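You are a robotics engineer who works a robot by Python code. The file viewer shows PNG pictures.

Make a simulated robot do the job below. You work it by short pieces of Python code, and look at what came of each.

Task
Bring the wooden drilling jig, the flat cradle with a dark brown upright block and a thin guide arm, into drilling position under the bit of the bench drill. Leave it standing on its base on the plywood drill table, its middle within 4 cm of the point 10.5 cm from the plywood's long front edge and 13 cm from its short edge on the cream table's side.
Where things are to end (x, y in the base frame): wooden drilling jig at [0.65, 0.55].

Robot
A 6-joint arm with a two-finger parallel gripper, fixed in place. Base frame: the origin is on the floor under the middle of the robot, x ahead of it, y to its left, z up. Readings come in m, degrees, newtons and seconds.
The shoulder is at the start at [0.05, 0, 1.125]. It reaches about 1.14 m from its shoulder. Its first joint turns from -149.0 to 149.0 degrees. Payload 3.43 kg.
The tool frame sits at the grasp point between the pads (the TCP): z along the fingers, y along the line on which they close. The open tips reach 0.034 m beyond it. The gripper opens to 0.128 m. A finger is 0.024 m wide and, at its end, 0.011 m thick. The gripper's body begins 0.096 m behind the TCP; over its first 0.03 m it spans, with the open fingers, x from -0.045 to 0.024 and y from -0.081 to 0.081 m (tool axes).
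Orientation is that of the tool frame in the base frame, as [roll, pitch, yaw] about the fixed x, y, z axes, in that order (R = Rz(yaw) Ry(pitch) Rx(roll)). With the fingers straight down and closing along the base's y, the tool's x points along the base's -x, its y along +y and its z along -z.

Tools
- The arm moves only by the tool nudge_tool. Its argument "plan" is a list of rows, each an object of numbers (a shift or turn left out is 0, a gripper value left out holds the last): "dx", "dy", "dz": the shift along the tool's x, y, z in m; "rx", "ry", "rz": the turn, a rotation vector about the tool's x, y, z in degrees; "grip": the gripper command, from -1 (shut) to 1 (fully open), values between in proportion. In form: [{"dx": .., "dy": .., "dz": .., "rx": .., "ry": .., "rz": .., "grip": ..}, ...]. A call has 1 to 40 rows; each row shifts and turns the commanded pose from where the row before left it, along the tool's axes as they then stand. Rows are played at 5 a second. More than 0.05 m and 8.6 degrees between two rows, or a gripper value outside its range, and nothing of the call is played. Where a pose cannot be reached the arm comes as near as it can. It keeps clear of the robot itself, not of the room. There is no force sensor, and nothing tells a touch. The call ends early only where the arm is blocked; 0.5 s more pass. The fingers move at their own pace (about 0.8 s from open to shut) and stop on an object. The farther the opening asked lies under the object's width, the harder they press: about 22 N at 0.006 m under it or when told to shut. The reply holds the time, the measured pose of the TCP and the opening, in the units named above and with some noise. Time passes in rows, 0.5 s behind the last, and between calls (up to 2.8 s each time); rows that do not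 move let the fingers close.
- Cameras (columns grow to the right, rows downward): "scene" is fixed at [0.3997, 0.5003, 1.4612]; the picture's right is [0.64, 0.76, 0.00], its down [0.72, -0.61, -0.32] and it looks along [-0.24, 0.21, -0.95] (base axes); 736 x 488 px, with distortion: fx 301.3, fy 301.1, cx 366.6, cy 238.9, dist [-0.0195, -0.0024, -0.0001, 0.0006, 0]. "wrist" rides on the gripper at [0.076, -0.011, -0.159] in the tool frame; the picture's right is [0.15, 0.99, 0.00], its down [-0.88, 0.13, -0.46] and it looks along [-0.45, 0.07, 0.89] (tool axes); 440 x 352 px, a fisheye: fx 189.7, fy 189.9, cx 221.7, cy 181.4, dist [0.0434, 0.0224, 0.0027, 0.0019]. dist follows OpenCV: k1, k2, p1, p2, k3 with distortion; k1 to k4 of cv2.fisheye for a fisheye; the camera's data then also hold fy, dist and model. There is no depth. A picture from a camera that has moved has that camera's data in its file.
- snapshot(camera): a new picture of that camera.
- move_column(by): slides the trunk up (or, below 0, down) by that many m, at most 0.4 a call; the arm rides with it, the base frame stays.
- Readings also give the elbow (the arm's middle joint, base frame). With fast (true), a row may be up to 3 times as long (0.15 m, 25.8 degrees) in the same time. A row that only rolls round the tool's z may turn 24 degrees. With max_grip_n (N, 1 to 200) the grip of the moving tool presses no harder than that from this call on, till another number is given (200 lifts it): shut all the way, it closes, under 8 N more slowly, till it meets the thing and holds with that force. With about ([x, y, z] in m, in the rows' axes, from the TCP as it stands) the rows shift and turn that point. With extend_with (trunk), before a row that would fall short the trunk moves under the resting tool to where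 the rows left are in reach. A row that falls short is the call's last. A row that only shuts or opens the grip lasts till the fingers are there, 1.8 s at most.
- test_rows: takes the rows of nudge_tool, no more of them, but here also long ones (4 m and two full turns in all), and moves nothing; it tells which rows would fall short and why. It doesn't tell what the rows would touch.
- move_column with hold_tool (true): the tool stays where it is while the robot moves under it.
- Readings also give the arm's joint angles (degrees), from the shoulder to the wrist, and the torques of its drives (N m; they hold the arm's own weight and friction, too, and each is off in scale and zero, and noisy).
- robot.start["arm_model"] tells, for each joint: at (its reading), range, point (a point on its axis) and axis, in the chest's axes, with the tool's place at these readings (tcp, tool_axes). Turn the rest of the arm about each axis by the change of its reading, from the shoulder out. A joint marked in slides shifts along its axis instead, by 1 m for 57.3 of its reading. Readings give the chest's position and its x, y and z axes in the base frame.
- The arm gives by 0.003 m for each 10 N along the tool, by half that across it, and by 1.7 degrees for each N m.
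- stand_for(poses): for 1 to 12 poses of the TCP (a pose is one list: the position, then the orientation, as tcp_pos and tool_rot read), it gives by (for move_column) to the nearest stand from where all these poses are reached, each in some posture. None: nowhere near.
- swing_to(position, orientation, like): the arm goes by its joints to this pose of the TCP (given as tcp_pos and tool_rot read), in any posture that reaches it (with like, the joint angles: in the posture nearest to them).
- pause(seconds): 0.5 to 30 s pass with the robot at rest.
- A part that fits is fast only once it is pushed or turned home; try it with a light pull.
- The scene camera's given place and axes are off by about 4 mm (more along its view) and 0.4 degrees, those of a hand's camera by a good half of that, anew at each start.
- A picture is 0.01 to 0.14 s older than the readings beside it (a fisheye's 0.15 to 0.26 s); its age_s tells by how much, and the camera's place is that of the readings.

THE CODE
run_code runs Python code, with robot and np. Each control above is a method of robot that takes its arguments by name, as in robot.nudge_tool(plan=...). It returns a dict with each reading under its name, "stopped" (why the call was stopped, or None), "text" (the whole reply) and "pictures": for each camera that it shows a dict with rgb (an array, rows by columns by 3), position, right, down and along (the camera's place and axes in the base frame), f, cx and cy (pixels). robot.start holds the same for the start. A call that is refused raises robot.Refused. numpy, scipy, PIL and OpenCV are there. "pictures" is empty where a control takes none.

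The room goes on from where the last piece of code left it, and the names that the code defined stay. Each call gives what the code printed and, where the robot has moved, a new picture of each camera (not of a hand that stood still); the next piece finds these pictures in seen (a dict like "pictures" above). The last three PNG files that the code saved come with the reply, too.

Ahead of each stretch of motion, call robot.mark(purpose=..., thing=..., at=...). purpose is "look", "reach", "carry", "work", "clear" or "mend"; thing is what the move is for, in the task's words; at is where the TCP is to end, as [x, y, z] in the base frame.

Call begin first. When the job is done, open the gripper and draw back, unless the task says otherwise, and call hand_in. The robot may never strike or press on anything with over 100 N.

Request:
begin()

```text
The code runs in /workdir/runs/start0.
time: 0.0
tcp_pos: [0.0171, 0.5594, 0.9453]
tool_rot: [-180.0, 0.1, 179.9]
gripper_width: 0.1279
joint angles: [-93.4, 96.7, 0.0, 2.5, 0.0, -96.7, 93.4]
joint torques: [-1.12, 18.51, -1.04, 3.0, -0.01, -0.12, 0.24]
elbow: [0.0231, 0.4584, 1.1804]
trunk travel left (down, up): [-0.6, 0.11]
chest position: [0.0002, 0.0005, 1.1262]
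chest axes: [[1.0, -0.0002, 0.0002], [0.0002, 1.0, -0.0001], [-0.0002, 0.0001, 1.0]]
at 0 s; pictures: scene, wrist
```

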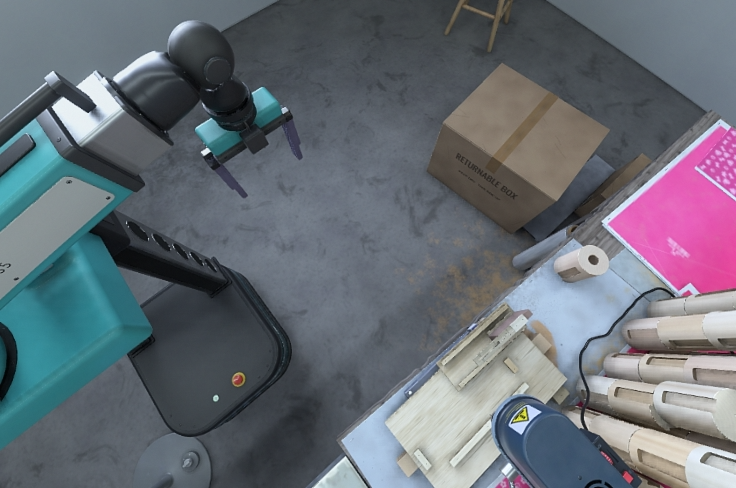

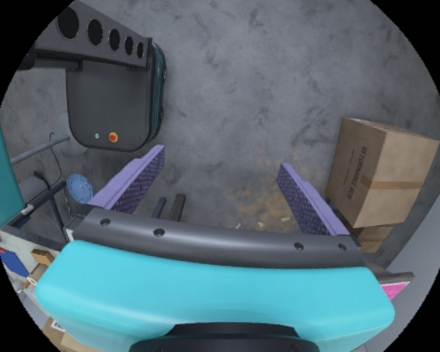

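```python
from PIL import Image
import cv2
print({k:v for k,v in robot.start.items() if k not in('pictures',)})
for k,p in robot.start['pictures'].items():
    print(k,{a:b for a,b in p.items() if a!='rgb'})
im=robot.start['pictures']['scene']['rgb']
Image.fromarray(im).resize((1472,976),Image.LANCZOS).save('s.png')
Image.fromarray(im[270:488,370:640]).resize((270*5,218*5),Image.LANCZOS).save('c.png')
```

```text
{'stopped': None, 'text': 'time: 0.0\ntcp_pos: [0.0171, 0.5594, 0.9453]\ntool_rot: [-180.0, 0.1, 179.9]\ngripper_width: 0.1279\njoint angles: [-93.4, 96.7, 0.0, 2.5, 0.0, -96.7, 93.4]\njoint torques: [-1.12, 18.51, -1.04, 3.0, -0.01, -0.12, 0.24]\nelbow: [0.0231, 0.4584, 1.1804]\ntrunk travel left (down, up): [-0.6, 0.11]\nchest position: [0.0002, 0.0005, 1.1262]\nchest axes: [[1.0, -0.0002, 0.0002], [0.0002, 1.0, -0.0001], [-0.0002, 0.0001, 1.0]]', 'time': 0.0, 'tcp_pos': [0.0171, 0.5594, 0.9453], 'tool_rot': [-180.0, 0.1, 179.9], 'gripper_width': 0.1279, 'joint angles': [-93.4, 96.7, 0.0, 2.5, 0.0, -96.7, 93.4], 'joint torques': [-1.12, 18.51, -1.04, 3.0, -0.01, -0.12, 0.24], 'elbow': [0.0231, 0.4584, 1.1804], 'trunk travel left (down, up)': [-0.6, 0.11], 'chest position': [0.0002, 0.0005, 1.1262], 'chest axes': [[1.0, -0.0002, 0.0002], [0.0002, 1.0, -0.0001], [-0.0002, 0.0001, 1.0]], 'arm_model': {'at': [-93.35, 96.72, 0.0, 2.46, 0.0, -96.71, 93.36], 'range': [[-147.0, 147.0], [38.0, 138.0], [0.0, 0.0], [0.0, 22.0], [-164.0, 164.0], [-115.0, 115.0], [-172.0, 172.0]], 'point': [[0.0502, -0.0001, -0.1299], [0.0503, -0.0001, 0.0001], [0.027, 0.3965, 0.0469], [0.0234, 0.4589, 0.0543], [0.0234, 0.4589, 0.0543], [0.0176, 0.5581, 0.066], [0.0175, 0.5581, 0.001]], 'axis': [[-0.0002, 0.0001, -1.0], [0.9983, 0.0585, -0.0002], [0.0, 0.0, 0.0], [-0.0581, 0.9914, 0.117],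 [-0.0581, 0.9914, 0.117], [0.9983, 0.0585, -0.0002], [-0.0002, 0.0001, -1.0]], 'slides': [False, False, False, True, False, False, False], 'tcp': [0.0175, 0.5581, -0.18], 'tool_axes': [[-1.0, 0.0002, 0.0002], [0.0002, 1.0, 0.0001], [-0.0002, 0.0001, -1.0]]}}
scene {'position': array([0.3997, 0.5003, 1.4612]), 'right': array([0.6444, 0.7647, 0.    ]), 'down': array([ 0.7244, -0.6105, -0.3201]), 'along': array([-0.2448,  0.2063, -0.9474]), 'f': 301.3, 'cx': 366.6, 'cy': 238.9, 'fy': 301.1, 'dist': array([-0.0195, -0.0024, -0.0001,  0.0006,  0.    ]), 'model': 'radial', 'age_s': 0.092}
wrist {'position': array([-0.0593,  0.5467,  1.1047]), 'right': array([-1.464e-01,  9.892e-01, -6.000e-04]), 'down': array([0.8803, 0.1306, 0.4562]), 'along': array([ 0.4514,  0.0662, -0.8899]), 'f': 189.7, 'cx': 221.7, 'cy': 181.4, 'fy': 189.9, 'dist': array([0.0434, 0.0224, 0.0027, 0.0019]), 'model': 'fisheye', 'age_s': 0.201}
at 0 s; pictures: s.png, c.png
```

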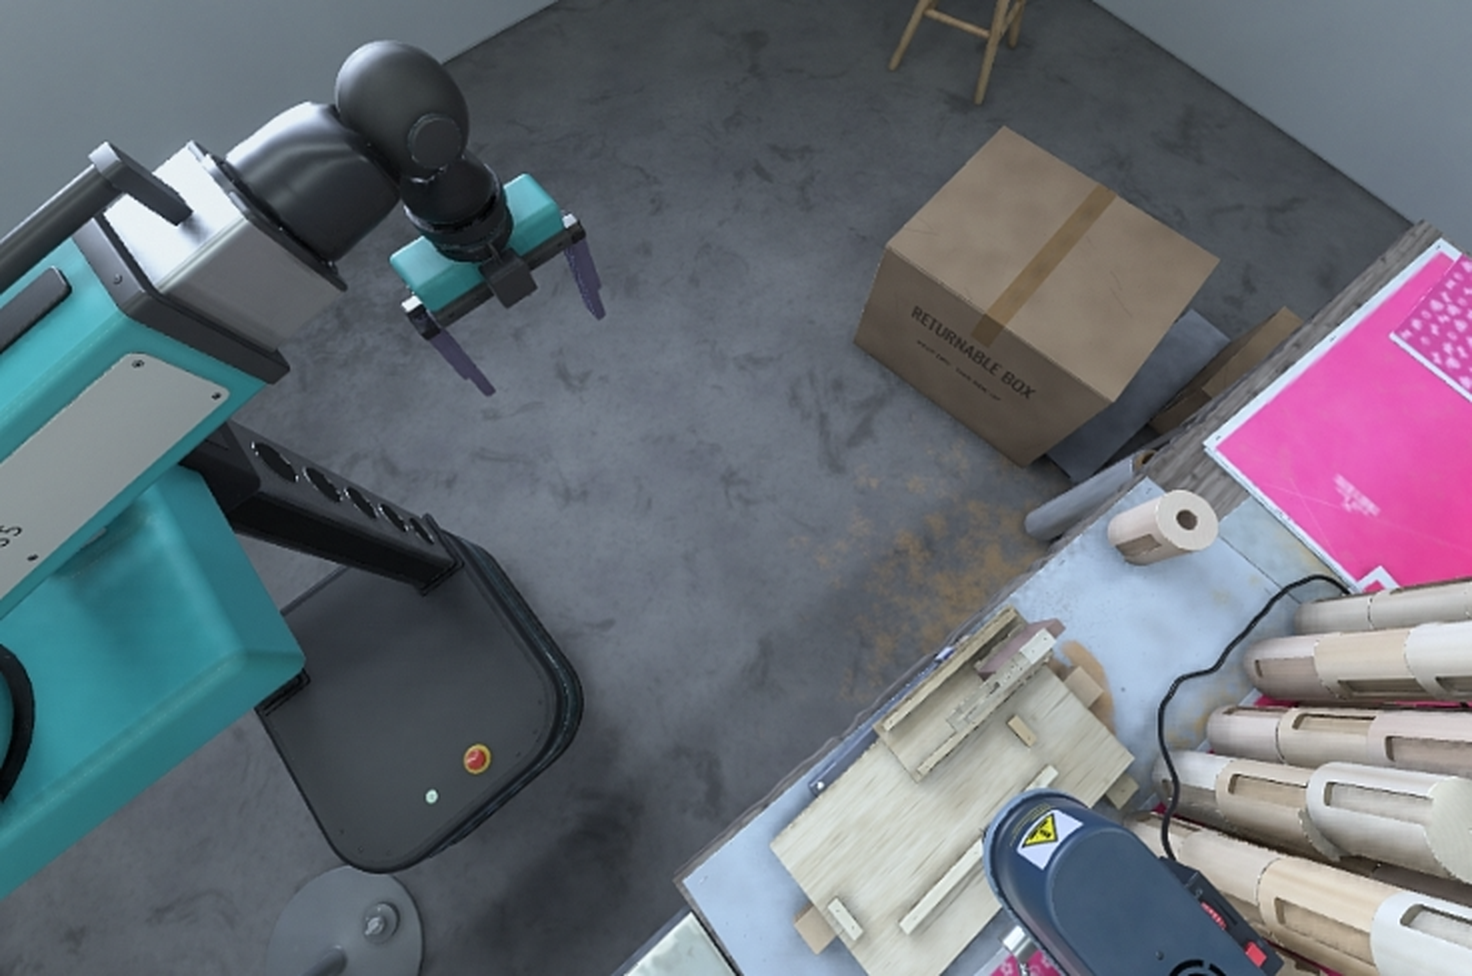

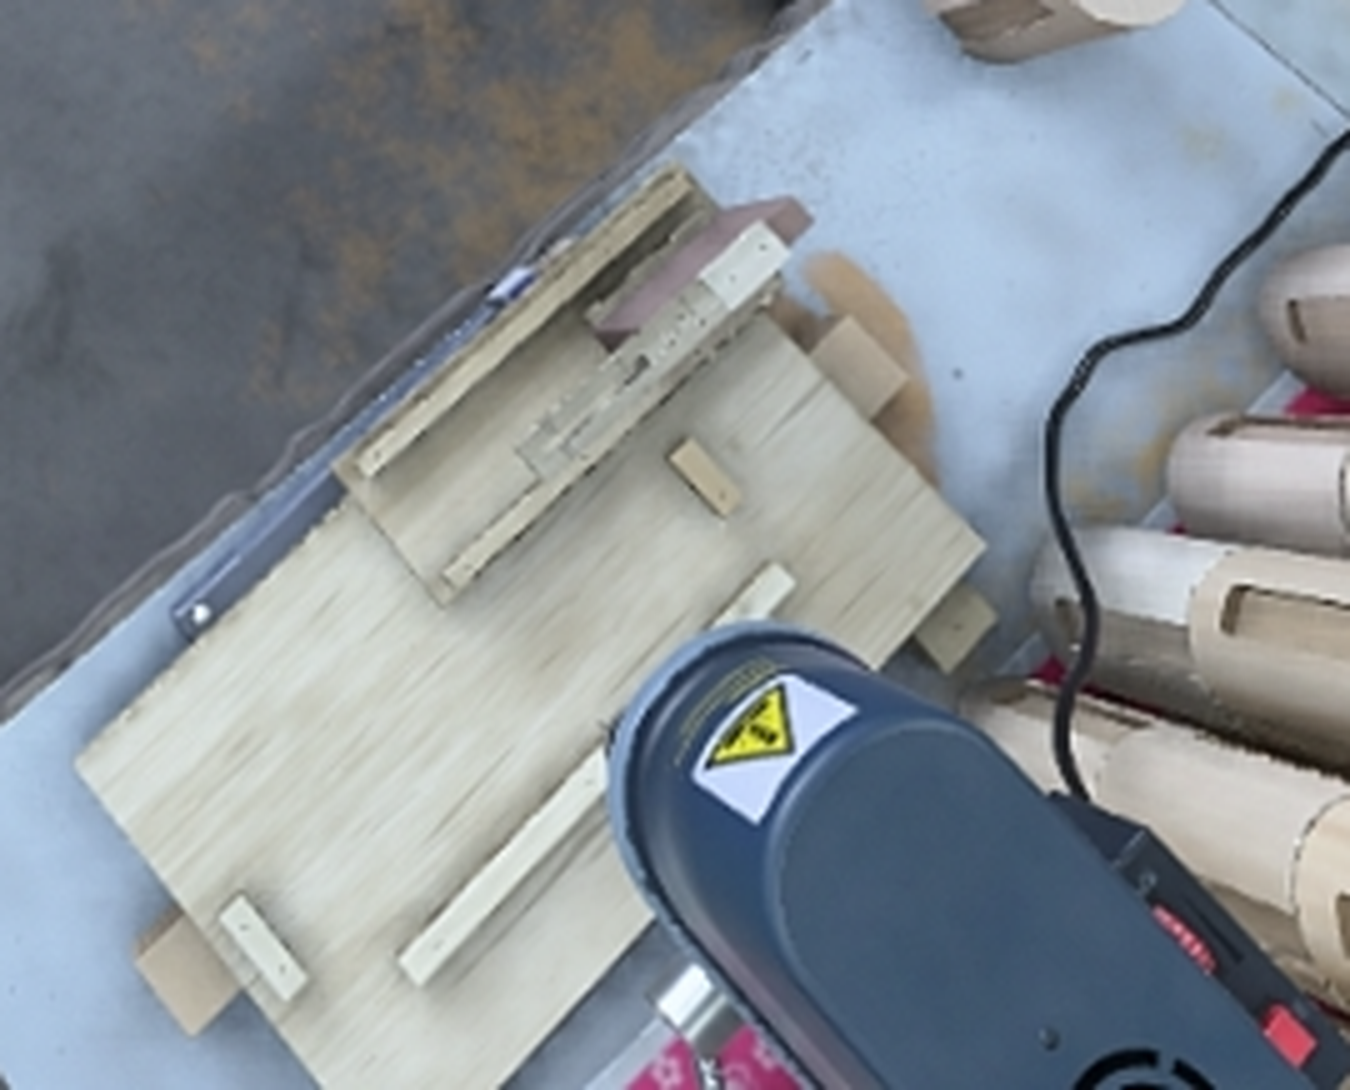

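```python
ims=[]
for i in range(8):
    r=robot.snapshot(camera='scene'); ims.append(r['pictures']['scene']['rgb'].astype(float))
S=r['pictures']['scene']
avg=np.mean(ims,0)
S0=dict(S); S0['rgb']=avg.round().astype(np.uint8)
def Rc(p): return np.array([p['right'],p['down'],p['along']]).T
def Km(p): return np.array([[p['f'],0,p['cx']],[0,p.get('fy',p['f']),p['cy']],[0,0,1.]])
def ray(p,u,v):
    pt=np.array([[[u,v]]],float)
    if p.get('model')=='fisheye': q=cv2.fisheye.undistortPoints(pt,Km(p),np.array(p['dist'],float))[0,0]
    else: q=cv2.undistortPoints(pt,Km(p),np.array(p['dist'],float))[0,0]
    d=Rc(p)@np.array([q[0],q[1],1.]); return d/np.linalg.norm(d)
def atz(p,u,v,z):
    d=ray(p,u,v); o=np.array(p['position']); return o+d*(z-o[2])/d[2]
def proj(p,P):
    P=np.atleast_2d(np.array(P,float)); c=(P-np.array(p['position']))@Rc(p)
    if p.get('model')=='fisheye':
        k=p['dist']; r=np.hypot(c[:,0],c[:,1]); th=np.arctan2(r,c[:,2])
        td=th*(1+k[0]*th**2+k[1]*th**4+k[2]*th**6+k[3]*th**8)
        s=td/np.maximum(r,1e-9)
        return np.c_[p['f']*c[:,0]*s+p['cx'],p['fy']*c[:,1]*s+p['cy']]
    return cv2.projectPoints(c,np.zeros(3),np.zeros(3),Km(p),np.array(p['dist'],float))[0][:,0]
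def crop(p,x0,y0,x1,y1,s,name,grid=10):
    from PIL import ImageDraw
    im=Image.fromarray(p['rgb'][y0:y1,x0:x1]).resize(((x1-x0)*s,(y1-y0)*s),Image.BICUBIC)
    d=ImageDraw.Draw(im)
    if grid:
        for x in range((x0//grid+1)*grid,x1,grid):
            X=(x-x0+.5)*s; d.line([X,0,X,8],fill=(255,0,0)); d.text((X+2,8),str(x),fill=(255,255,0))
        for y in range((y0//grid+1)*grid,y1,grid):
            Y=(y-y0+.5)*s; d.line([0,Y,8,Y],fill=(255,0,0)); d.text((10,Y-5),str(y),fill=(255,255,0))
    im.save(name); return im
crop(S0,425,295,545,405,10,'c.png')
def c5(X,Y): return (370+X/5-.5,270+Y/5-.5)
pts={'FL':c5(76,765),'BR':c5(986,546),'front mid':c5(345,500),'right mid':c5(770,315),'left':c5(325,1088),'back':c5(520,1088)}
for z in (0.75,0.8,0.85,0.9,0.95,1.0):
    print(z,{k:atz(S0,*v,z)[:2].round(3).tolist() for k,v in pts.items()})
```

```text
0.75 {'FL': [0.548, 0.424], 'BR': [0.743, 0.781], 'front mid': [0.547, 0.581], 'right mid': [0.617, 0.783], 'left': [0.698, 0.424], 'back': [0.748, 0.483]}
0.8 {'FL': [0.538, 0.429], 'BR': [0.719, 0.761], 'front mid': [0.537, 0.575], 'right mid': [0.602, 0.763], 'left': [0.677, 0.429], 'back': [0.724, 0.484]}
0.85 {'FL': [0.528, 0.435], 'BR': [0.695, 0.742], 'front mid': [0.526, 0.57], 'right mid': [0.586, 0.743], 'left': [0.656, 0.435], 'back': [0.699, 0.485]}
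0.9 {'FL': [0.517, 0.44], 'BR': [0.67, 0.722], 'front mid': [0.516, 0.564], 'right mid': [0.571, 0.723], 'left': [0.635, 0.44], 'back': [0.675, 0.486]}
0.95 {'FL': [0.507, 0.445], 'BR': [0.646, 0.702], 'front mid': [0.506, 0.558], 'right mid': [0.556, 0.703], 'left': [0.614, 0.445], 'back': [0.65, 0.488]}
1.0 {'FL': [0.496, 0.451], 'BR': [0.622, 0.682], 'front mid': [0.495, 0.553], 'right mid': [0.54, 0.683], 'left': [0.593, 0.451], 'back': [0.626, 0.489]}
at 0 s; pictures: c.png
```

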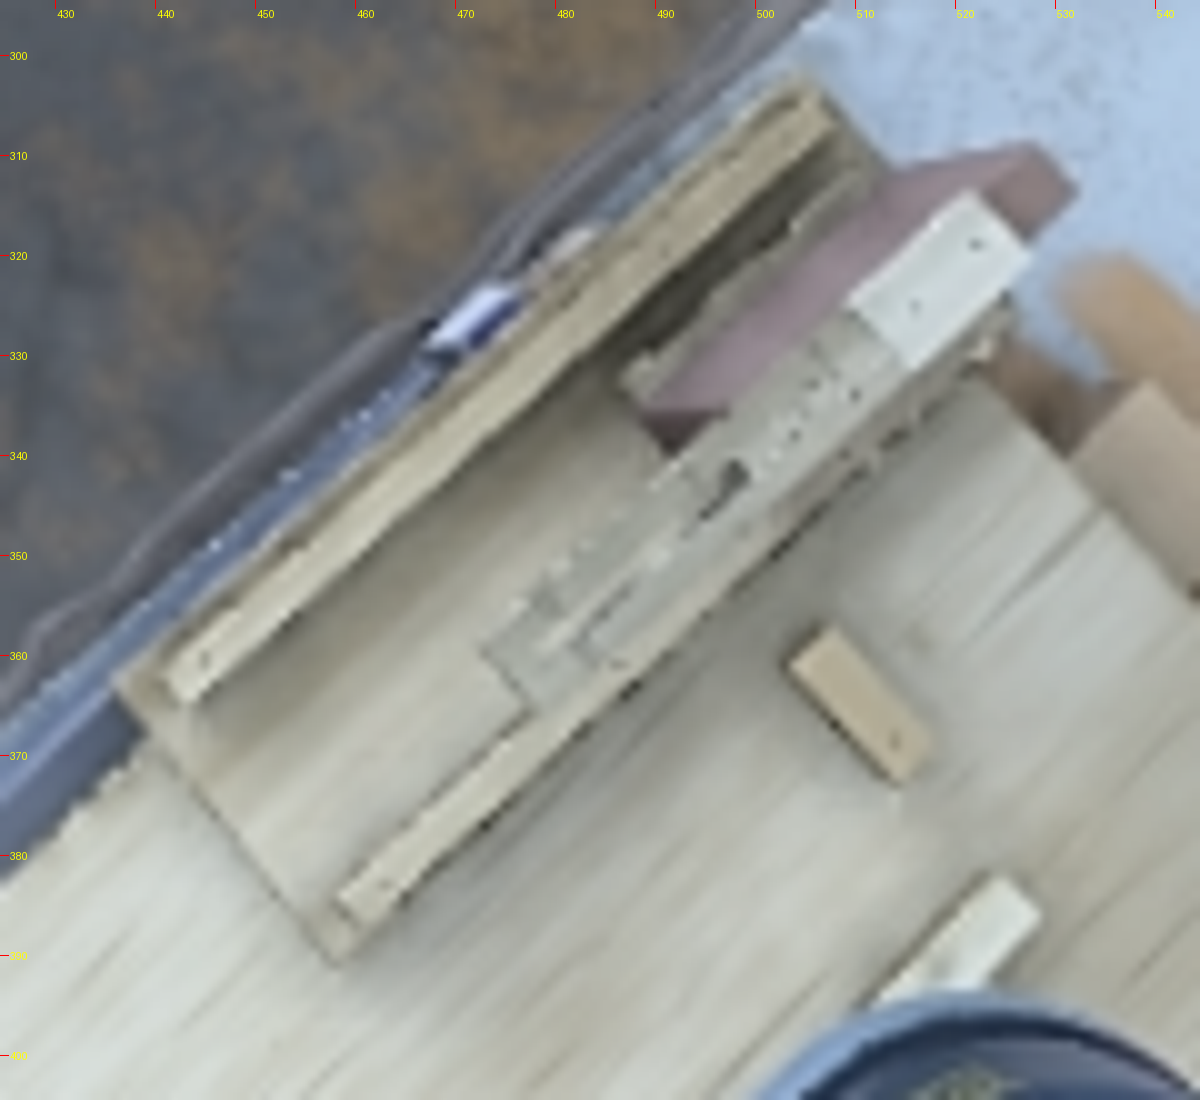

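```python
for z in (0.75,0.76,0.78):
    print(z)
    for k,v in dict(A=(436,363),B=(458,391),C=(504,301),D=(526,326),blk0=(488.5,335.5),blk1=(492,340),blk2=(513,311),stop1=(503,361),stop2=(514,373),stop3=(518,369),stop4=(507,357),f1=(524,382),f2=(528,386),f3=(450,463),f4=(454,467),l1=(414,453),l2=(418,449),l3=(431,465),l4=(427,470)).items(): print('  ',k,atz(S0,*v,z).round(3))
for z in (0.80,0.82,0.84,0.86,0.88):
    print(z,[atz(S0,*v,z)[:2].round(3).tolist() for v in [(527.5,309),(532,313.5),(521,314),(527.5,320),(472.5,359.5),(478,366),(497,335.5)]])
for z in (1.0,1.05,1.1,1.15,1.2):
    print(z,[atz(S0,*v,z)[:2].round(3).tolist() for v in [(502,402),(492,425),(495,445),(520,394),(545,402),(600,440),(525,480)]])
print(proj(S0,[[.65,.55,.76],[.65,.55,.9],[.65,.55,1.0],[.65,.55,1.1]]))
crop(S0,320,370,660,488,4,'c.png',20)
W0=robot.start['pictures']['wrist']
crop(W0,0,0,440,352,3,'w.png',20)
```

```text
0.75
   A [0.534 0.586 0.75 ]
   B [0.605 0.583 0.75 ]
   C [0.54  0.802 0.75 ]
   D [0.611 0.798 0.75 ]
   blk0 [0.569 0.717 0.75 ]
   blk1 [0.581 0.716 0.75 ]
   blk2 [0.569 0.801 0.75 ]
   stop1 [0.627 0.702 0.75 ]
   stop2 [0.659 0.702 0.75 ]
   stop3 [0.66  0.715 0.75 ]
   stop4 [0.627 0.715 0.75 ]
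   f1 [0.686 0.705 0.75 ]
   f2 [0.697 0.705 0.75 ]
   f3 [0.688 0.476 0.75 ]
   f4 [0.698 0.478 0.75 ]
   l1 [0.628 0.433 0.75 ]
   l2 [0.628 0.444 0.75 ]
   l3 [0.666 0.445 0.75 ]
   l4 [0.667 0.433 0.75 ]
0.76
   A [0.532 0.585 0.76 ]
   B [0.602 0.582 0.76 ]
   C [0.538 0.798 0.76 ]
   D [0.608 0.794 0.76 ]
   blk0 [0.567 0.714 0.76 ]
   blk1 [0.579 0.713 0.76 ]
   blk2 [0.567 0.796 0.76 ]
   stop1 [0.624 0.699 0.76 ]
   stop2 [0.656 0.699 0.76 ]
   stop3 [0.656 0.712 0.76 ]
   stop4 [0.624 0.712 0.76 ]
   f1 [0.682 0.702 0.76 ]
   f2 [0.693 0.702 0.76 ]
   f3 [0.684 0.477 0.76 ]
   f4 [0.694 0.478 0.76 ]
   l1 [0.625 0.434 0.76 ]
   l2 [0.625 0.445 0.76 ]
   l3 [0.662 0.446 0.76 ]
   l4 [0.663 0.434 0.76 ]
0.78
   A [0.528 0.583 0.78 ]
   B [0.596 0.58  0.78 ]
   C [0.534 0.789 0.78 ]
   D [0.602 0.785 0.78 ]
   blk0 [0.562 0.708 0.78 ]
   blk1 [0.574 0.707 0.78 ]
   blk2 [0.562 0.788 0.78 ]
   stop1 [0.618 0.693 0.78 ]
   stop2 [0.648 0.693 0.78 ]
   stop3 [0.649 0.706 0.78 ]
   stop4 [0.618 0.706 0.78 ]
   f1 [0.674 0.696 0.78 ]
   f2 [0.684 0.697 0.78 ]
   f3 [0.676 0.477 0.78 ]
   f4 [0.686 0.479 0.78 ]
   l1 [0.619 0.436 0.78 ]
   l2 [0.619 0.446 0.78 ]
   l3 [0.655 0.447 0.78 ]
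   l4 [0.656 0.436 0.78 ]
0.8 [[0.575, 0.807], [0.588, 0.807], [0.573, 0.788], [0.59, 0.789], [0.568, 0.642], [0.584, 0.641], [0.569, 0.716]]
0.82 [[0.57, 0.798], [0.582, 0.798], [0.568, 0.779], [0.584, 0.78], [0.563, 0.638], [0.579, 0.637], [0.564, 0.709]]
0.84 [[0.564, 0.788], [0.576, 0.788], [0.562, 0.771], [0.579, 0.772], [0.558, 0.633], [0.573, 0.633], [0.559, 0.702]]
0.86 [[0.559, 0.779], [0.571, 0.779], [0.557, 0.762], [0.573, 0.763], [0.553, 0.629], [0.568, 0.629], [0.554, 0.696]]
0.88 [[0.554, 0.77], [0.565, 0.77], [0.552, 0.753], [0.567, 0.754], [0.548, 0.625], [0.562, 0.624], [0.549, 0.689]]
1.0 [[0.582, 0.59], [0.592, 0.559], [0.611, 0.545], [0.592, 0.617], [0.621, 0.636], [0.701, 0.656], [0.664, 0.545]]
1.05 [[0.562, 0.581], [0.571, 0.553], [0.588, 0.54], [0.571, 0.604], [0.597, 0.621], [0.668, 0.639], [0.635, 0.54]]
1.1 [[0.543, 0.571], [0.551, 0.546], [0.565, 0.535], [0.55, 0.592], [0.573, 0.606], [0.636, 0.623], [0.607, 0.535]]
1.15 [[0.523, 0.561], [0.53, 0.54], [0.542, 0.53], [0.529, 0.579], [0.549, 0.592], [0.603, 0.606], [0.578, 0.53]]
1.2 [[0.503, 0.551], [0.509, 0.534], [0.519, 0.525], [0.508, 0.566], [0.525, 0.577], [0.57, 0.589], [0.549, 0.526]]
[[463.65319446 421.4248013 ]
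 [489.99509442 443.25065731]
 [519.5221752  467.60786598]
 [567.09298285 506.55970201]]
at 0 s; pictures: c.png, w.png
```

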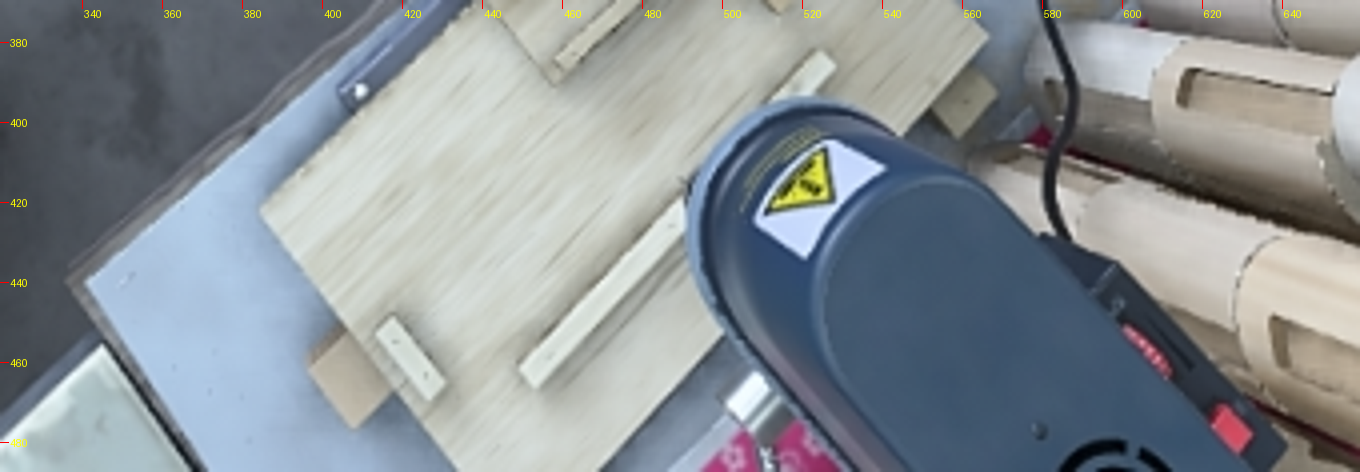

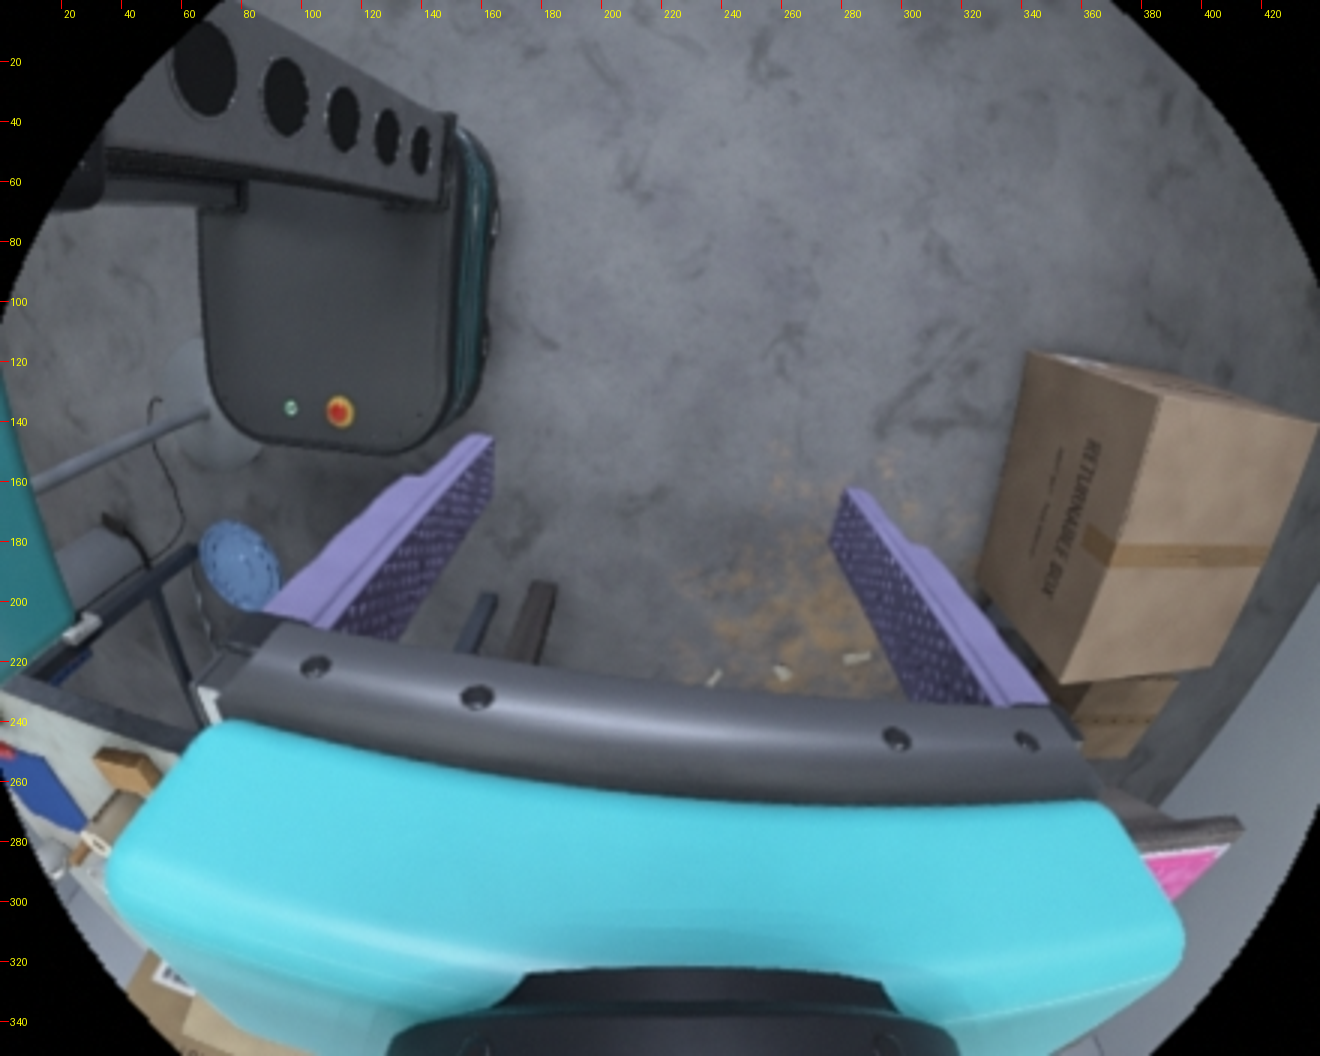

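```python
from scipy.spatial.transform import Rotation as Rot
from scipy.optimize import least_squares
AM=robot.start['arm_model']; CH=np.array(robot.start['chest position'])
def fk(q,ch=CH,full=False):
    T=np.eye(4); pts=[]
    for i in range(7):
        a=np.array(AM['axis'][i],float); p=np.array(AM['point'][i],float); d=np.radians(q[i]-AM['at'][i])
        pts.append(T[:3,:3]@p+T[:3,3]+ch)
        M=np.eye(4)
        if np.linalg.norm(a)>0:
            a/=np.linalg.norm(a)
            if AM['slides'][i]: M[:3,3]=a*d
            else:
                R=Rot.from_rotvec(a*d).as_matrix(); M[:3,:3]=R; M[:3,3]=p-R@p
        T=T@M
    P=T[:3,:3]@np.array(AM['tcp'])+T[:3,3]+ch; R=T[:3,:3]@np.array(AM['tool_axes']).T
    return (P,R,pts) if full else (P,R)
def ik(P,R,q0,ch=CH):
    idx=[0,1,3,4,5,6]
    def f(x):
        q=np.zeros(7); q[idx]=x; p,r=fk(q,ch)
        return np.r_[(p-P)*5,Rot.from_matrix(r@R.T).as_rotvec()]
    s=least_squares(f,np.array(q0,float)[idx]); q=np.zeros(7); q[idx]=s.x; return q,s.cost
def Rtool(tilt,yaw=0):
    t=np.radians(tilt); z=np.array([np.cos(t),0,-np.sin(t)]); x=np.array([np.sin(t),0,np.cos(t)])
    return Rot.from_euler('z',yaw,degrees=True).as_matrix()@np.array([x,np.cross(z,x),z]).T
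def eul(R): return Rot.from_matrix(R).as_euler('xyz',degrees=True)
q0=robot.start['joint angles']
for P in ([.40,.755,.862],[.57,.755,.80],[.645,.62,.80],[.50,.62,.855]):
    sols=[]
    for g in ([-65,75,0,15,-70,-60,-90],[-65,75,0,15,70,-60,90],[-65,75,0,15,-70,60,90],[-65,75,0,15,70,60,-90],[-65,75,0,15,110,60,90],[-65,75,0,15,-110,60,-90]):
        q,c=ik(np.array(P),Rtool(22,-1.5),g); q[[4,6]]=(q[[4,6]]+180)%360-180
        if c<1e-6 and not any(np.allclose(q,s,atol=1) for s in sols): sols.append(q)
    print(P,[s.round(1).tolist() for s in sols])
print(eul(Rtool(22,-1.5)))
print(robot.stand_for(poses=[list(P)+eul(Rtool(22,-1.5)).tolist() for P in ([.40,.755,.862],[.57,.755,.80],[.645,.62,.80],[.50,.62,.855])]))
```

```text
[0.4, 0.755, 0.862] [[-80.9, 77.4, 0.0, 15.4, -69.8, -78.4, -81.0], [-80.9, 77.4, 0.0, 15.4, 110.2, 78.4, 99.0]]
[0.57, 0.755, 0.8] [[-69.0, 74.0, 0.0, 18.8, -72.6, -66.4, -81.5], [-69.0, 74.0, 0.0, 18.8, 107.4, 66.4, 98.5]]
[0.645, 0.62, 0.8] [[-59.6, 72.1, 0.0, 13.9, -74.9, -57.2, -82.3], [-59.6, 72.1, 0.0, 13.9, 105.1, 57.2, 97.7]]
[0.5, 0.62, 0.855] [[-70.5, 74.9, 0.0, 9.6, -72.0, -68.0, -82.0], [-70.5, 74.9, 0.0, 9.6, 108.0, 68.0, 98.1]]
[180.  -68.   -1.5]
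{'stopped': None, 'text': 'by: -0.2', 'by': -0.2, 'pictures': {}}
at 0 s; pictures: scene, wrist
```

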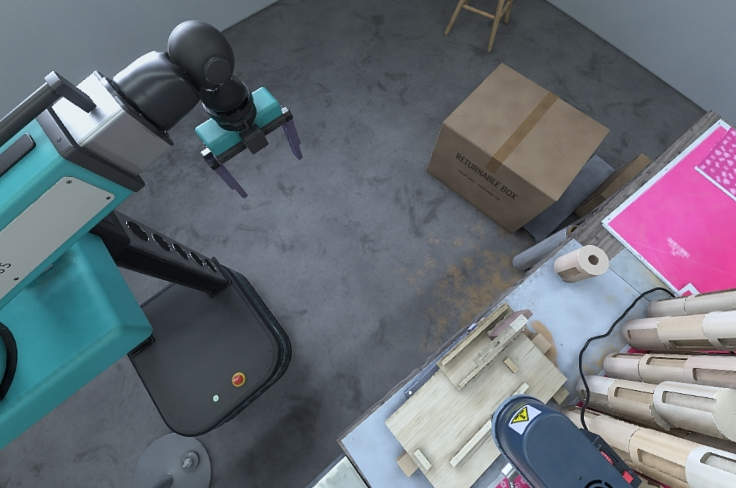

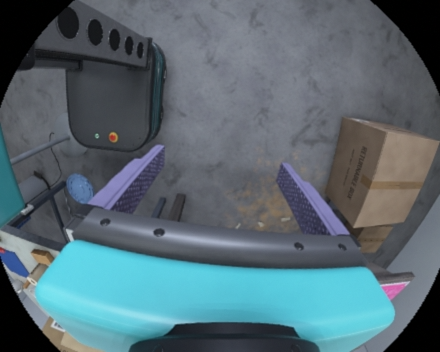

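```python
def pose(r): return np.array(r['tcp_pos']),Rot.from_euler('xyz',r['tool_rot'],degrees=True).as_matrix()
def row(P0,R0,P1,R1):
    d=R0.T@(np.array(P1)-P0); w=Rot.from_matrix(R0.T@R1).as_rotvec(degrees=True)
    return dict(dx=float(d[0]),dy=float(d[1]),dz=float(d[2]),rx=float(w[0]),ry=float(w[1]),rz=float(w[2]))
for P in ([.40,.755,.862],[.57,.755,.80],[.645,.62,.80],[.50,.62,.855]):
    print(P,robot.stand_for(poses=[list(P)+eul(Rtool(22,-1.5)).tolist()])['text'])
P0,R0=pose(robot.start)
qa=np.array(q0); qb=np.array([-80.9,77.4,0,15.4,-69.8,-78.4,-81.0])
rows=[];Pp,Rp=P0,R0
for s in np.linspace(0,1,21)[1:]:
    P,R=fk(qa+(qb-qa)*s); rows.append(row(Pp,Rp,P,R)); Pp,Rp=P,R
    print(P.round(3),end=' ')
for P in ([.57,.755,.80],[.57,.63,.81],[.645,.62,.80],[.50,.62,.855]):
    R=Rtool(22,-1.5); rows.append(row(Pp,Rp,P,R)); Pp,Rp=np.array(P),R
print(robot.test_rows(plan=rows)['text'])
```

```text
[0.4, 0.755, 0.862] by: -0.1
[0.57, 0.755, 0.8] by: -0.2
[0.645, 0.62, 0.8] by: -0.2
[0.5, 0.62, 0.855] by: 0.0
[0.038 0.572 0.938] [0.058 0.585 0.931] [0.079 0.597 0.924] [0.1   0.608 0.918] [0.121 0.619 0.912] [0.142 0.629 0.907] [0.163 0.64  0.902] [0.184 0.649 0.897] [0.204 0.659 0.893] [0.224 0.668 0.89 ] [0.244 0.677 0.886] [0.264 0.686 0.883] [0.283 0.695 0.88 ] [0.301 0.703 0.878] [0.319 0.712 0.875] [0.337 0.72  0.873] [0.353 0.729 0.87 ] [0.37  0.737 0.868] [0.385 0.746 0.865] [0.4   0.755 0.862] every row is in reach
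at 0 s; pictures: scene, wrist
```

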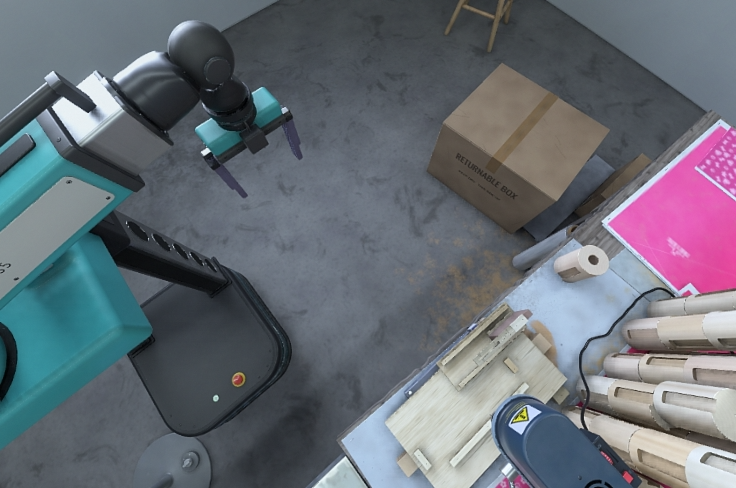

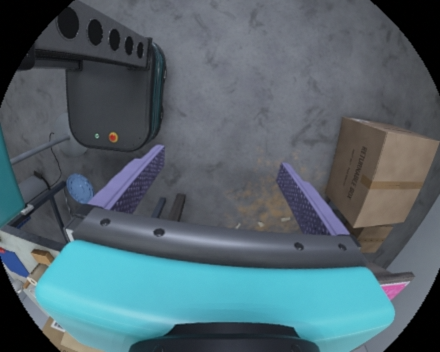

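```python
Ppre=np.array([.43,.755,.857]); Rg=Rtool(22,-1.5)
qb,c=ik(Ppre,Rg,qb); print(qb.round(1),c)
def ease(n,a=0.2):
    t=(np.arange(n)+.5)/n; v=np.minimum(1,np.minimum(t,1-t)/a)*0.75+0.25
    return np.cumsum(v)/v.sum()
rows=[];Pp,Rp=P0,R0
for s in ease(29):
    P,R=fk(qa+(qb-qa)*s); rows.append(row(Pp,Rp,P,R)); Pp,Rp=P,R
print(max(np.linalg.norm([r['rx'],r['ry'],r['rz']]) for r in rows),max(np.linalg.norm([r['dx'],r['dy'],r['dz']]) for r in rows))
t=robot.test_rows(plan=rows)['text']; print(t)
if 'every row' in t:
    robot.mark(purpose='reach',thing='wooden drilling jig',at=[.57,.755,.80])
    r=robot.nudge_tool(plan=rows); print(r['text'])
```

```text
[-78.7  77.1   0.   15.8 -70.1 -76.3 -81.5] 9.955697841029298e-27
8.35639754689417 0.021161175967207606
every row is in reach
time: 6.3
tcp_pos: [0.4292, 0.7552, 0.8557]
tool_rot: [179.3, -68.0, -0.7]
gripper_width: 0.1279
joint angles: [-78.7, 77.2, 0.0, 15.8, -70.0, -76.3, -81.7]
joint torques: [-1.46, 25.38, -1.04, -6.46, -1.1, -0.23, 0.22]
elbow: [0.1835, 0.6615, 0.97]
joints allow a turn about the tool's z of: [250.0, -90.0]
trunk travel left (down, up): [-0.6, 0.11]
chest position: [0.0003, 0.0006, 1.1263]
chest axes: [[1.0, -0.0002, 0.0002], [0.0002, 1.0, -0.0001], [-0.0002, 0.0001, 1.0]]
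at 6 s; pictures: scene, wrist
```

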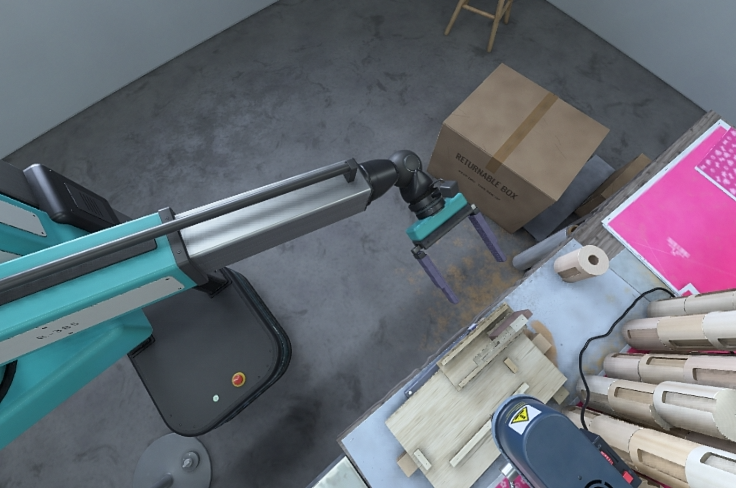

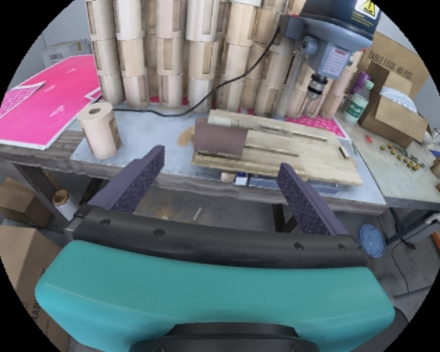

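```python
def avgshot(cam,n=6):
    L=[robot.snapshot(camera=cam)['pictures'][cam] for _ in range(n)]
    p=dict(L[-1]); p['rgb']=np.mean([l['rgb'].astype(float) for l in L],0).round().astype(np.uint8)
    for k in('position','right','down','along'): p[k]=np.mean([l[k] for l in L],0)
    return p
W1=avgshot('wrist'); S1=avgshot('scene',4)
print({a:b for a,b in W1.items() if a!='rgb'})
crop(W1,180,100,310,200,10,'w.png',10)
crop(W1,260,0,400,200,6,'w2.png',10)
```

```text
{'position': array([0.3111, 0.7682, 0.9863]), 'right': array([ 0.0311, -0.9895,  0.1408]), 'down': array([-0.7564, -0.1153, -0.6439]), 'along': array([ 0.6533, -0.0865, -0.7521]), 'f': 189.7, 'cx': 221.7, 'cy': 181.4, 'fy': 189.9, 'dist': array([0.0434, 0.0224, 0.0027, 0.0019]), 'model': 'fisheye', 'age_s': 0.216}
at 6 s; pictures: w.png, w2.png
```

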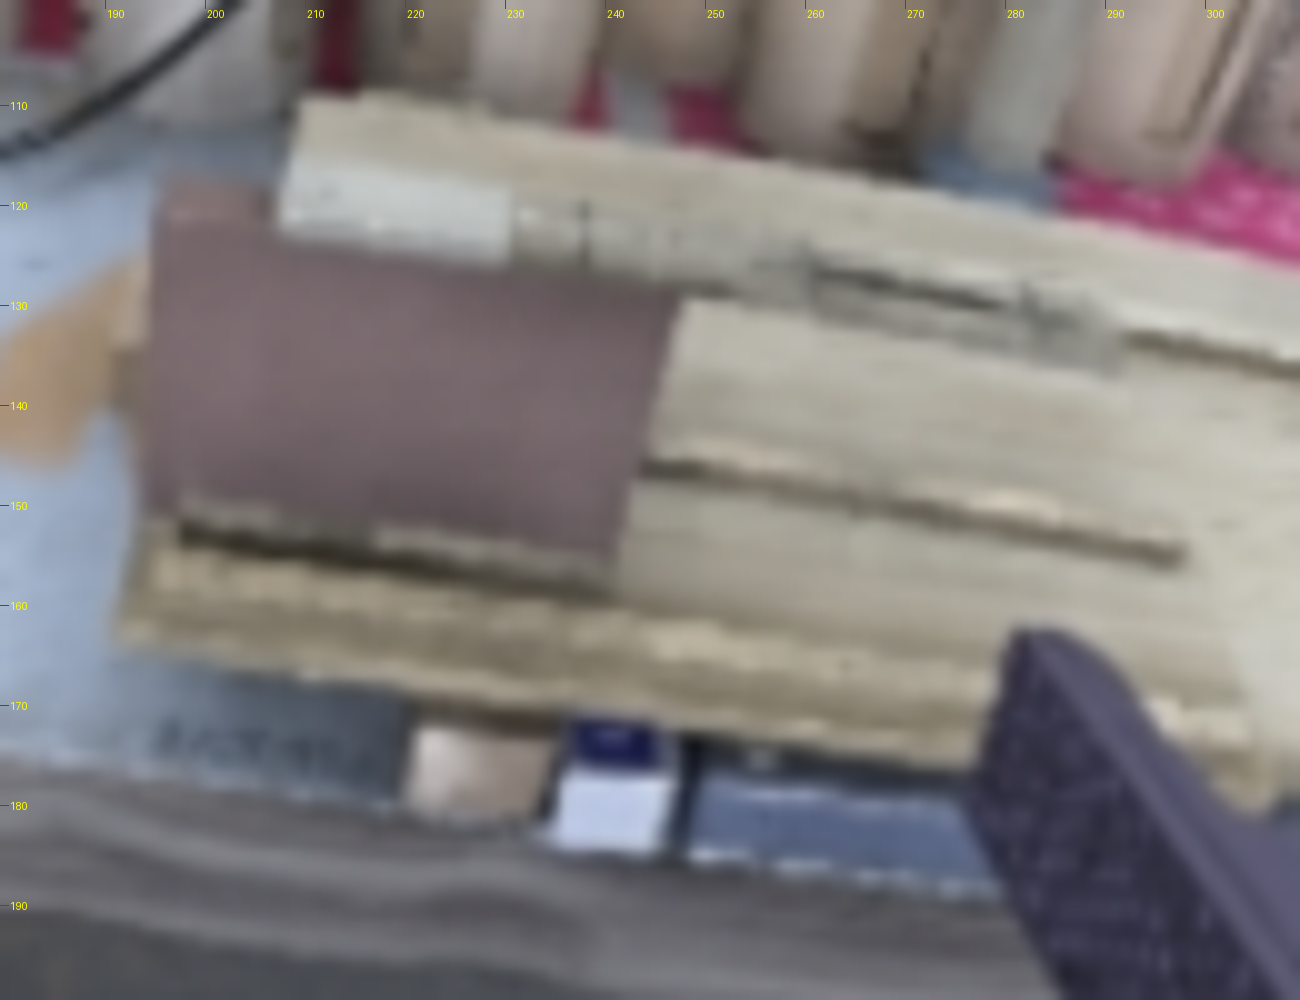

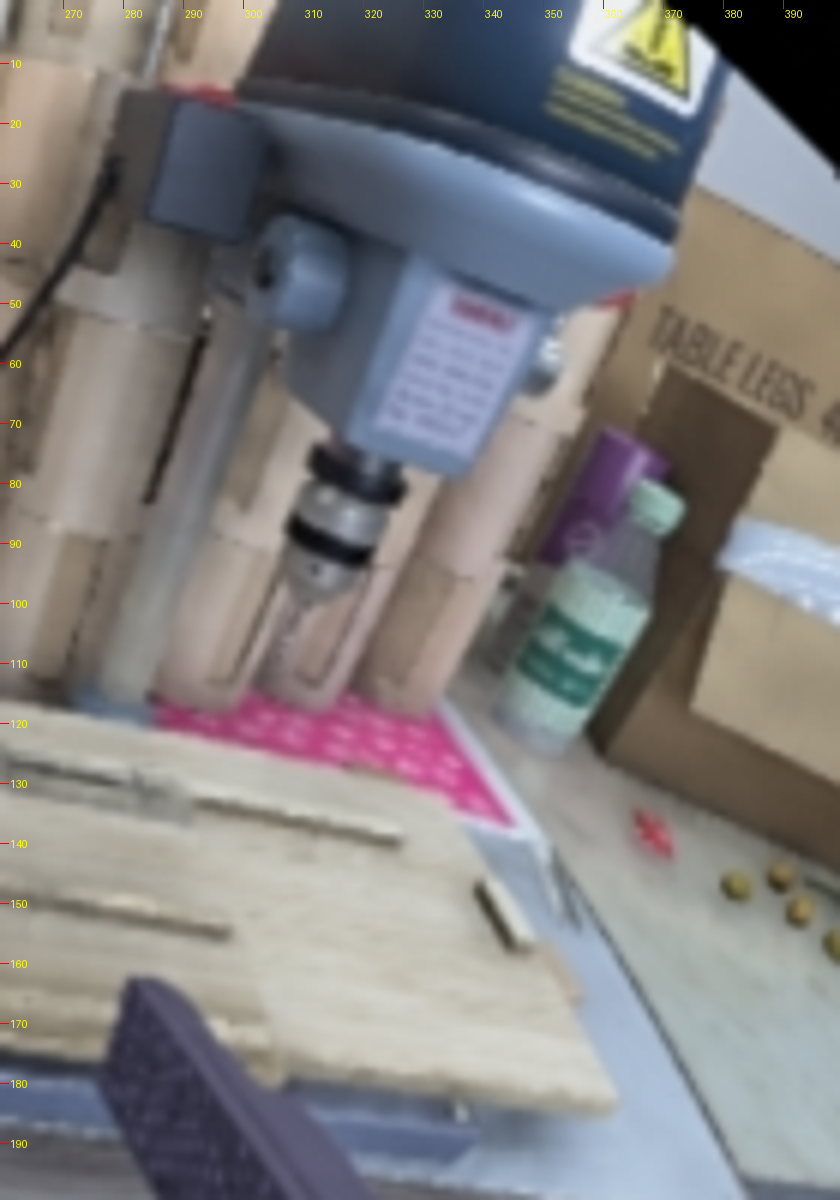

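```python
def tri(*obs):
    A=np.zeros((3,3));b=np.zeros(3);L=[]
    for p,uv in obs:
        d=ray(p,*uv);o=np.array(p['position']);M=np.eye(3)-np.outer(d,d);A+=M;b+=M@o;L.append((M,o))
    X=np.linalg.solve(A,b); return X,max(np.linalg.norm(M@(X-o)) for M,o in L)*2
pairs={
'ply FL':((384.7,422.5),(362,182.5)),
'ply BR':((566.7,378.7),(209.3,109)),
'jig C':((504,301.5),(191,162.5)),
'jig A':((436,363),(306,179)),
'blk top front +y':((527.5,309),(194.7,121.5)),
'blk top back +y':((532,313.5),(195.3,117)),
'arm front +y':((521,314),(207,122.5)),
'arm back +y':((527.5,320),(208.5,116)),
'white end front':((509,324.5),(230,125.5)),
'arm tip front':((472.5,359.5),(291,137)),
'blk bottom -y':((488.5,335.5),(241,155)),
'blk top -y':((497,335.5),(247.5,129)),
'rear rail end':((459.5,386),(298,153)),
'fence end':((452,465),(326,137.5)),
'stop':((416,451),(347,156)),
'bolt':((409.5,392),(336.5,184.5)),
'cyl top hole':((593,259.5),(94,111)),
'warn lower left':((508.5,423),(374.5,19)),
'warn lower left b':((521,404),(354,8)),
}
for k,(a,b) in pairs.items():
    X,e=tri((S0,a),(W1,b)); print(k,X.round(4),round(e,4))
def aty(p,u,v,y):
    d=ray(p,u,v); o=np.array(p['position']); return o+d*(y-o[1])/d[1]
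def atx(p,u,v,x):
    d=ray(p,u,v); o=np.array(p['position']); return o+d*(x-o[0])/d[0]
for y in (.56,.58,.60):
    print(y,{k:aty(W1,*v,y).round(3).tolist() for k,v in dict(tip=(305,111),chuck=(311,100),chucktop=(319,78),headlow=(328,76),headtop=(339,48),rim=(358,31),col=(280,117)).items()})
crop(W1,290,60,340,130,16,'w2.png',10)
crop(S0,475,385,535,488,10,'c.png',10)
```

```text
ply FL [0.5492 0.4267 0.7601] 0.0065
ply BR [0.7393 0.7792 0.7584] 0.0028
jig C [0.5384 0.7955 0.7633] 0.0
jig A [0.533  0.5857 0.7631] 0.0035
blk top front +y [0.5687 0.7959 0.8244] 0.0006
blk top back +y [0.5807 0.7962 0.8253] 0.0017
arm front +y [0.5658 0.7764 0.8271] 0.0004
arm back +y [0.5815 0.7759 0.8301] 0.0001
white end front [0.5631 0.7407 0.829 ] 0.0001
arm tip front [0.5624 0.6372 0.8267] 0.0024
blk bottom -y [0.5645 0.7109 0.771 ] 0.0004
blk top -y [0.5641 0.7099 0.8251] 0.0055
rear rail end [0.5947 0.5905 0.7722] 0.0024
fence end [0.6872 0.4787 0.7682] 0.0035
stop [0.6241 0.4416 0.7689] 0.0046
bolt [0.5399 0.5034 0.7531] 0.0033
cyl top hole [0.5963 0.9952 0.8154] 0.0021
warn lower left [0.5903 0.5729 1.0352] 0.0022
warn lower left b [0.5891 0.6054 1.0342] 0.0107
0.56 {'tip': [0.703, 0.56, 0.818], 'chuck': [0.698, 0.56, 0.85], 'chucktop': [0.704, 0.56, 0.902], 'headlow': [0.673, 0.56, 0.918], 'headtop': [0.676, 0.56, 0.976], 'rim': [0.639, 0.56, 1.015], 'col': [0.84, 0.56, 0.719]}
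0.58 {'tip': [0.666, 0.58, 0.834], 'chuck': [0.661, 0.58, 0.863], 'chucktop': [0.667, 0.58, 0.91], 'headlow': [0.638, 0.58, 0.925], 'headtop': [0.641, 0.58, 0.977], 'rim': [0.608, 0.58, 1.012], 'col': [0.789, 0.58, 0.744]}
0.6 {'tip': [0.628, 0.6, 0.85], 'chuck': [0.624, 0.6, 0.876], 'chucktop': [0.629, 0.6, 0.918], 'headlow': [0.603, 0.6, 0.931], 'headtop': [0.606, 0.6, 0.978], 'rim': [0.576, 0.6, 1.01], 'col': [0.739, 0.6, 0.77]}
at 6 s; pictures: w2.png, c.png
```

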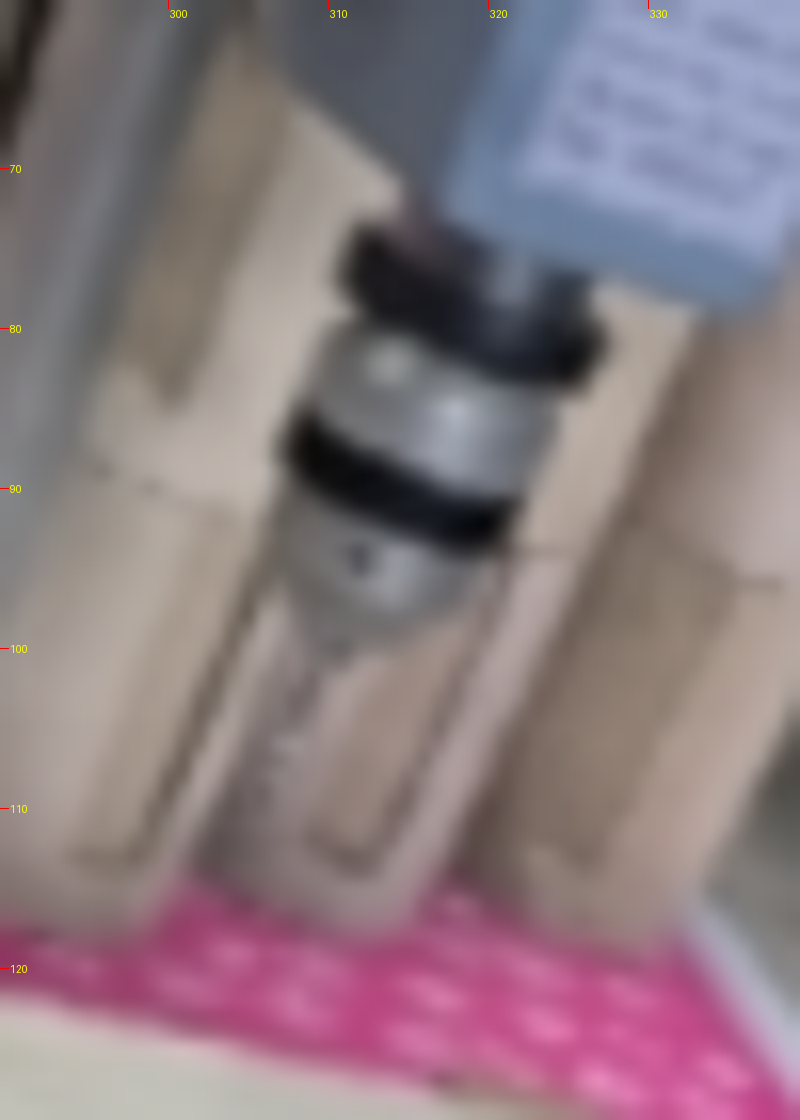

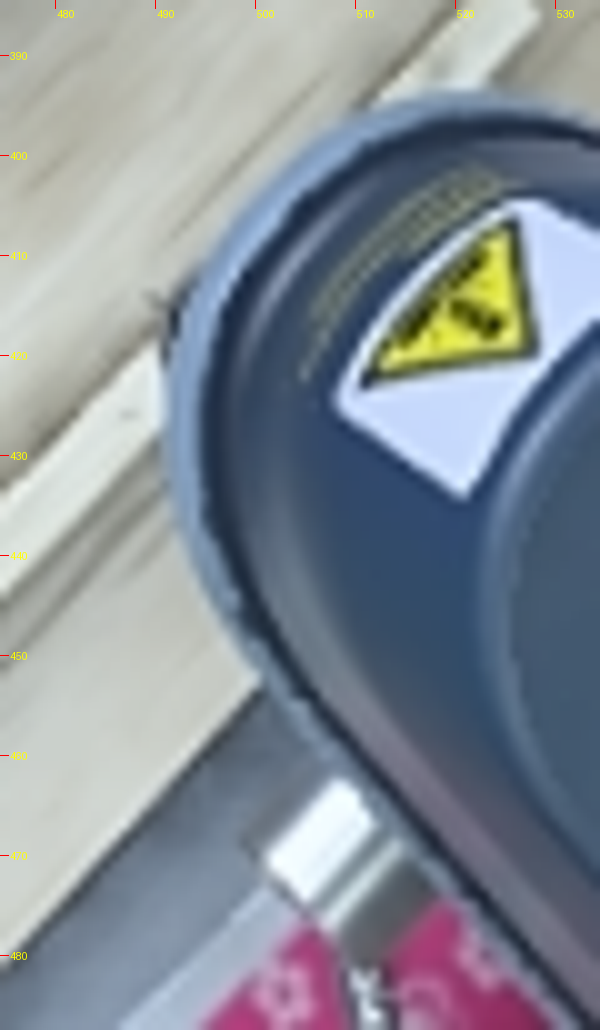

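```python
for w in [(305,111),(304.5,112),(306,109),(304,114)]:
    print(w,tri((S0,(489.3,413.5)),(W1,w)))
for z in (.82,.83,.84,.85,.86): print(z,atz(S0,489.3,413.5,z).round(4),proj(W1,atz(S0,489.3,413.5,z)).round(1))
# chuck axis line in wrist picture
for z in (.84,.86,.88,.90,.92): print(z,proj(W1,[.641,.593,z]).round(1),proj(S0,[.641,.593,z]).round(1))
W1b=avgshot('wrist',20)
a=W1b['rgb'][90:125,292:322].astype(float); a=(a-a.min())/(a.max()-a.min())*255
q=dict(W1b); q['rgb']=W1b['rgb'].copy(); q['rgb'][90:125,292:322]=a.astype(np.uint8)
crop(q,292,90,322,125,28,'w2.png',5)
crop(S0,478,402,502,426,36,'c.png',5)
```

```text
(305, 111) (array([0.64298931, 0.59038296, 0.84282064]), np.float64(0.003129301822369054))
(304.5, 112) (array([0.64374555, 0.59046114, 0.84029855]), np.float64(0.002437615013737225))
(306, 109) (array([0.64148896, 0.59022866, 0.84780644]), np.float64(0.004491193152995599))
(304, 114) (array([0.6447526, 0.5902297, 0.8359   ]), np.float64(0.0003226877932583421))
0.82 [0.6509 0.5924 0.82  ] [[299.4 118.8]]
0.83 [0.647  0.5909 0.83  ] [[302.3 115.9]]
0.84 [0.643  0.5895 0.84  ] [[305.4 112.8]]
0.85 [0.6391 0.5881 0.85  ] [[308.6 109.7]]
0.86 [0.6352 0.5866 0.86  ] [[311.9 106.4]]
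0.84 [[304.2 113. ]] [[489.8 411.2]]
0.86 [[308.  104.3]] [[494.1 413.6]]
0.88 [[312.   95.2]] [[498.8 416.3]]
0.9 [[316.1  85.6]] [[503.8 419.1]]
0.92 [[320.3  75.7]] [[509.2 422.2]]
at 6 s; pictures: w2.png, c.png
```

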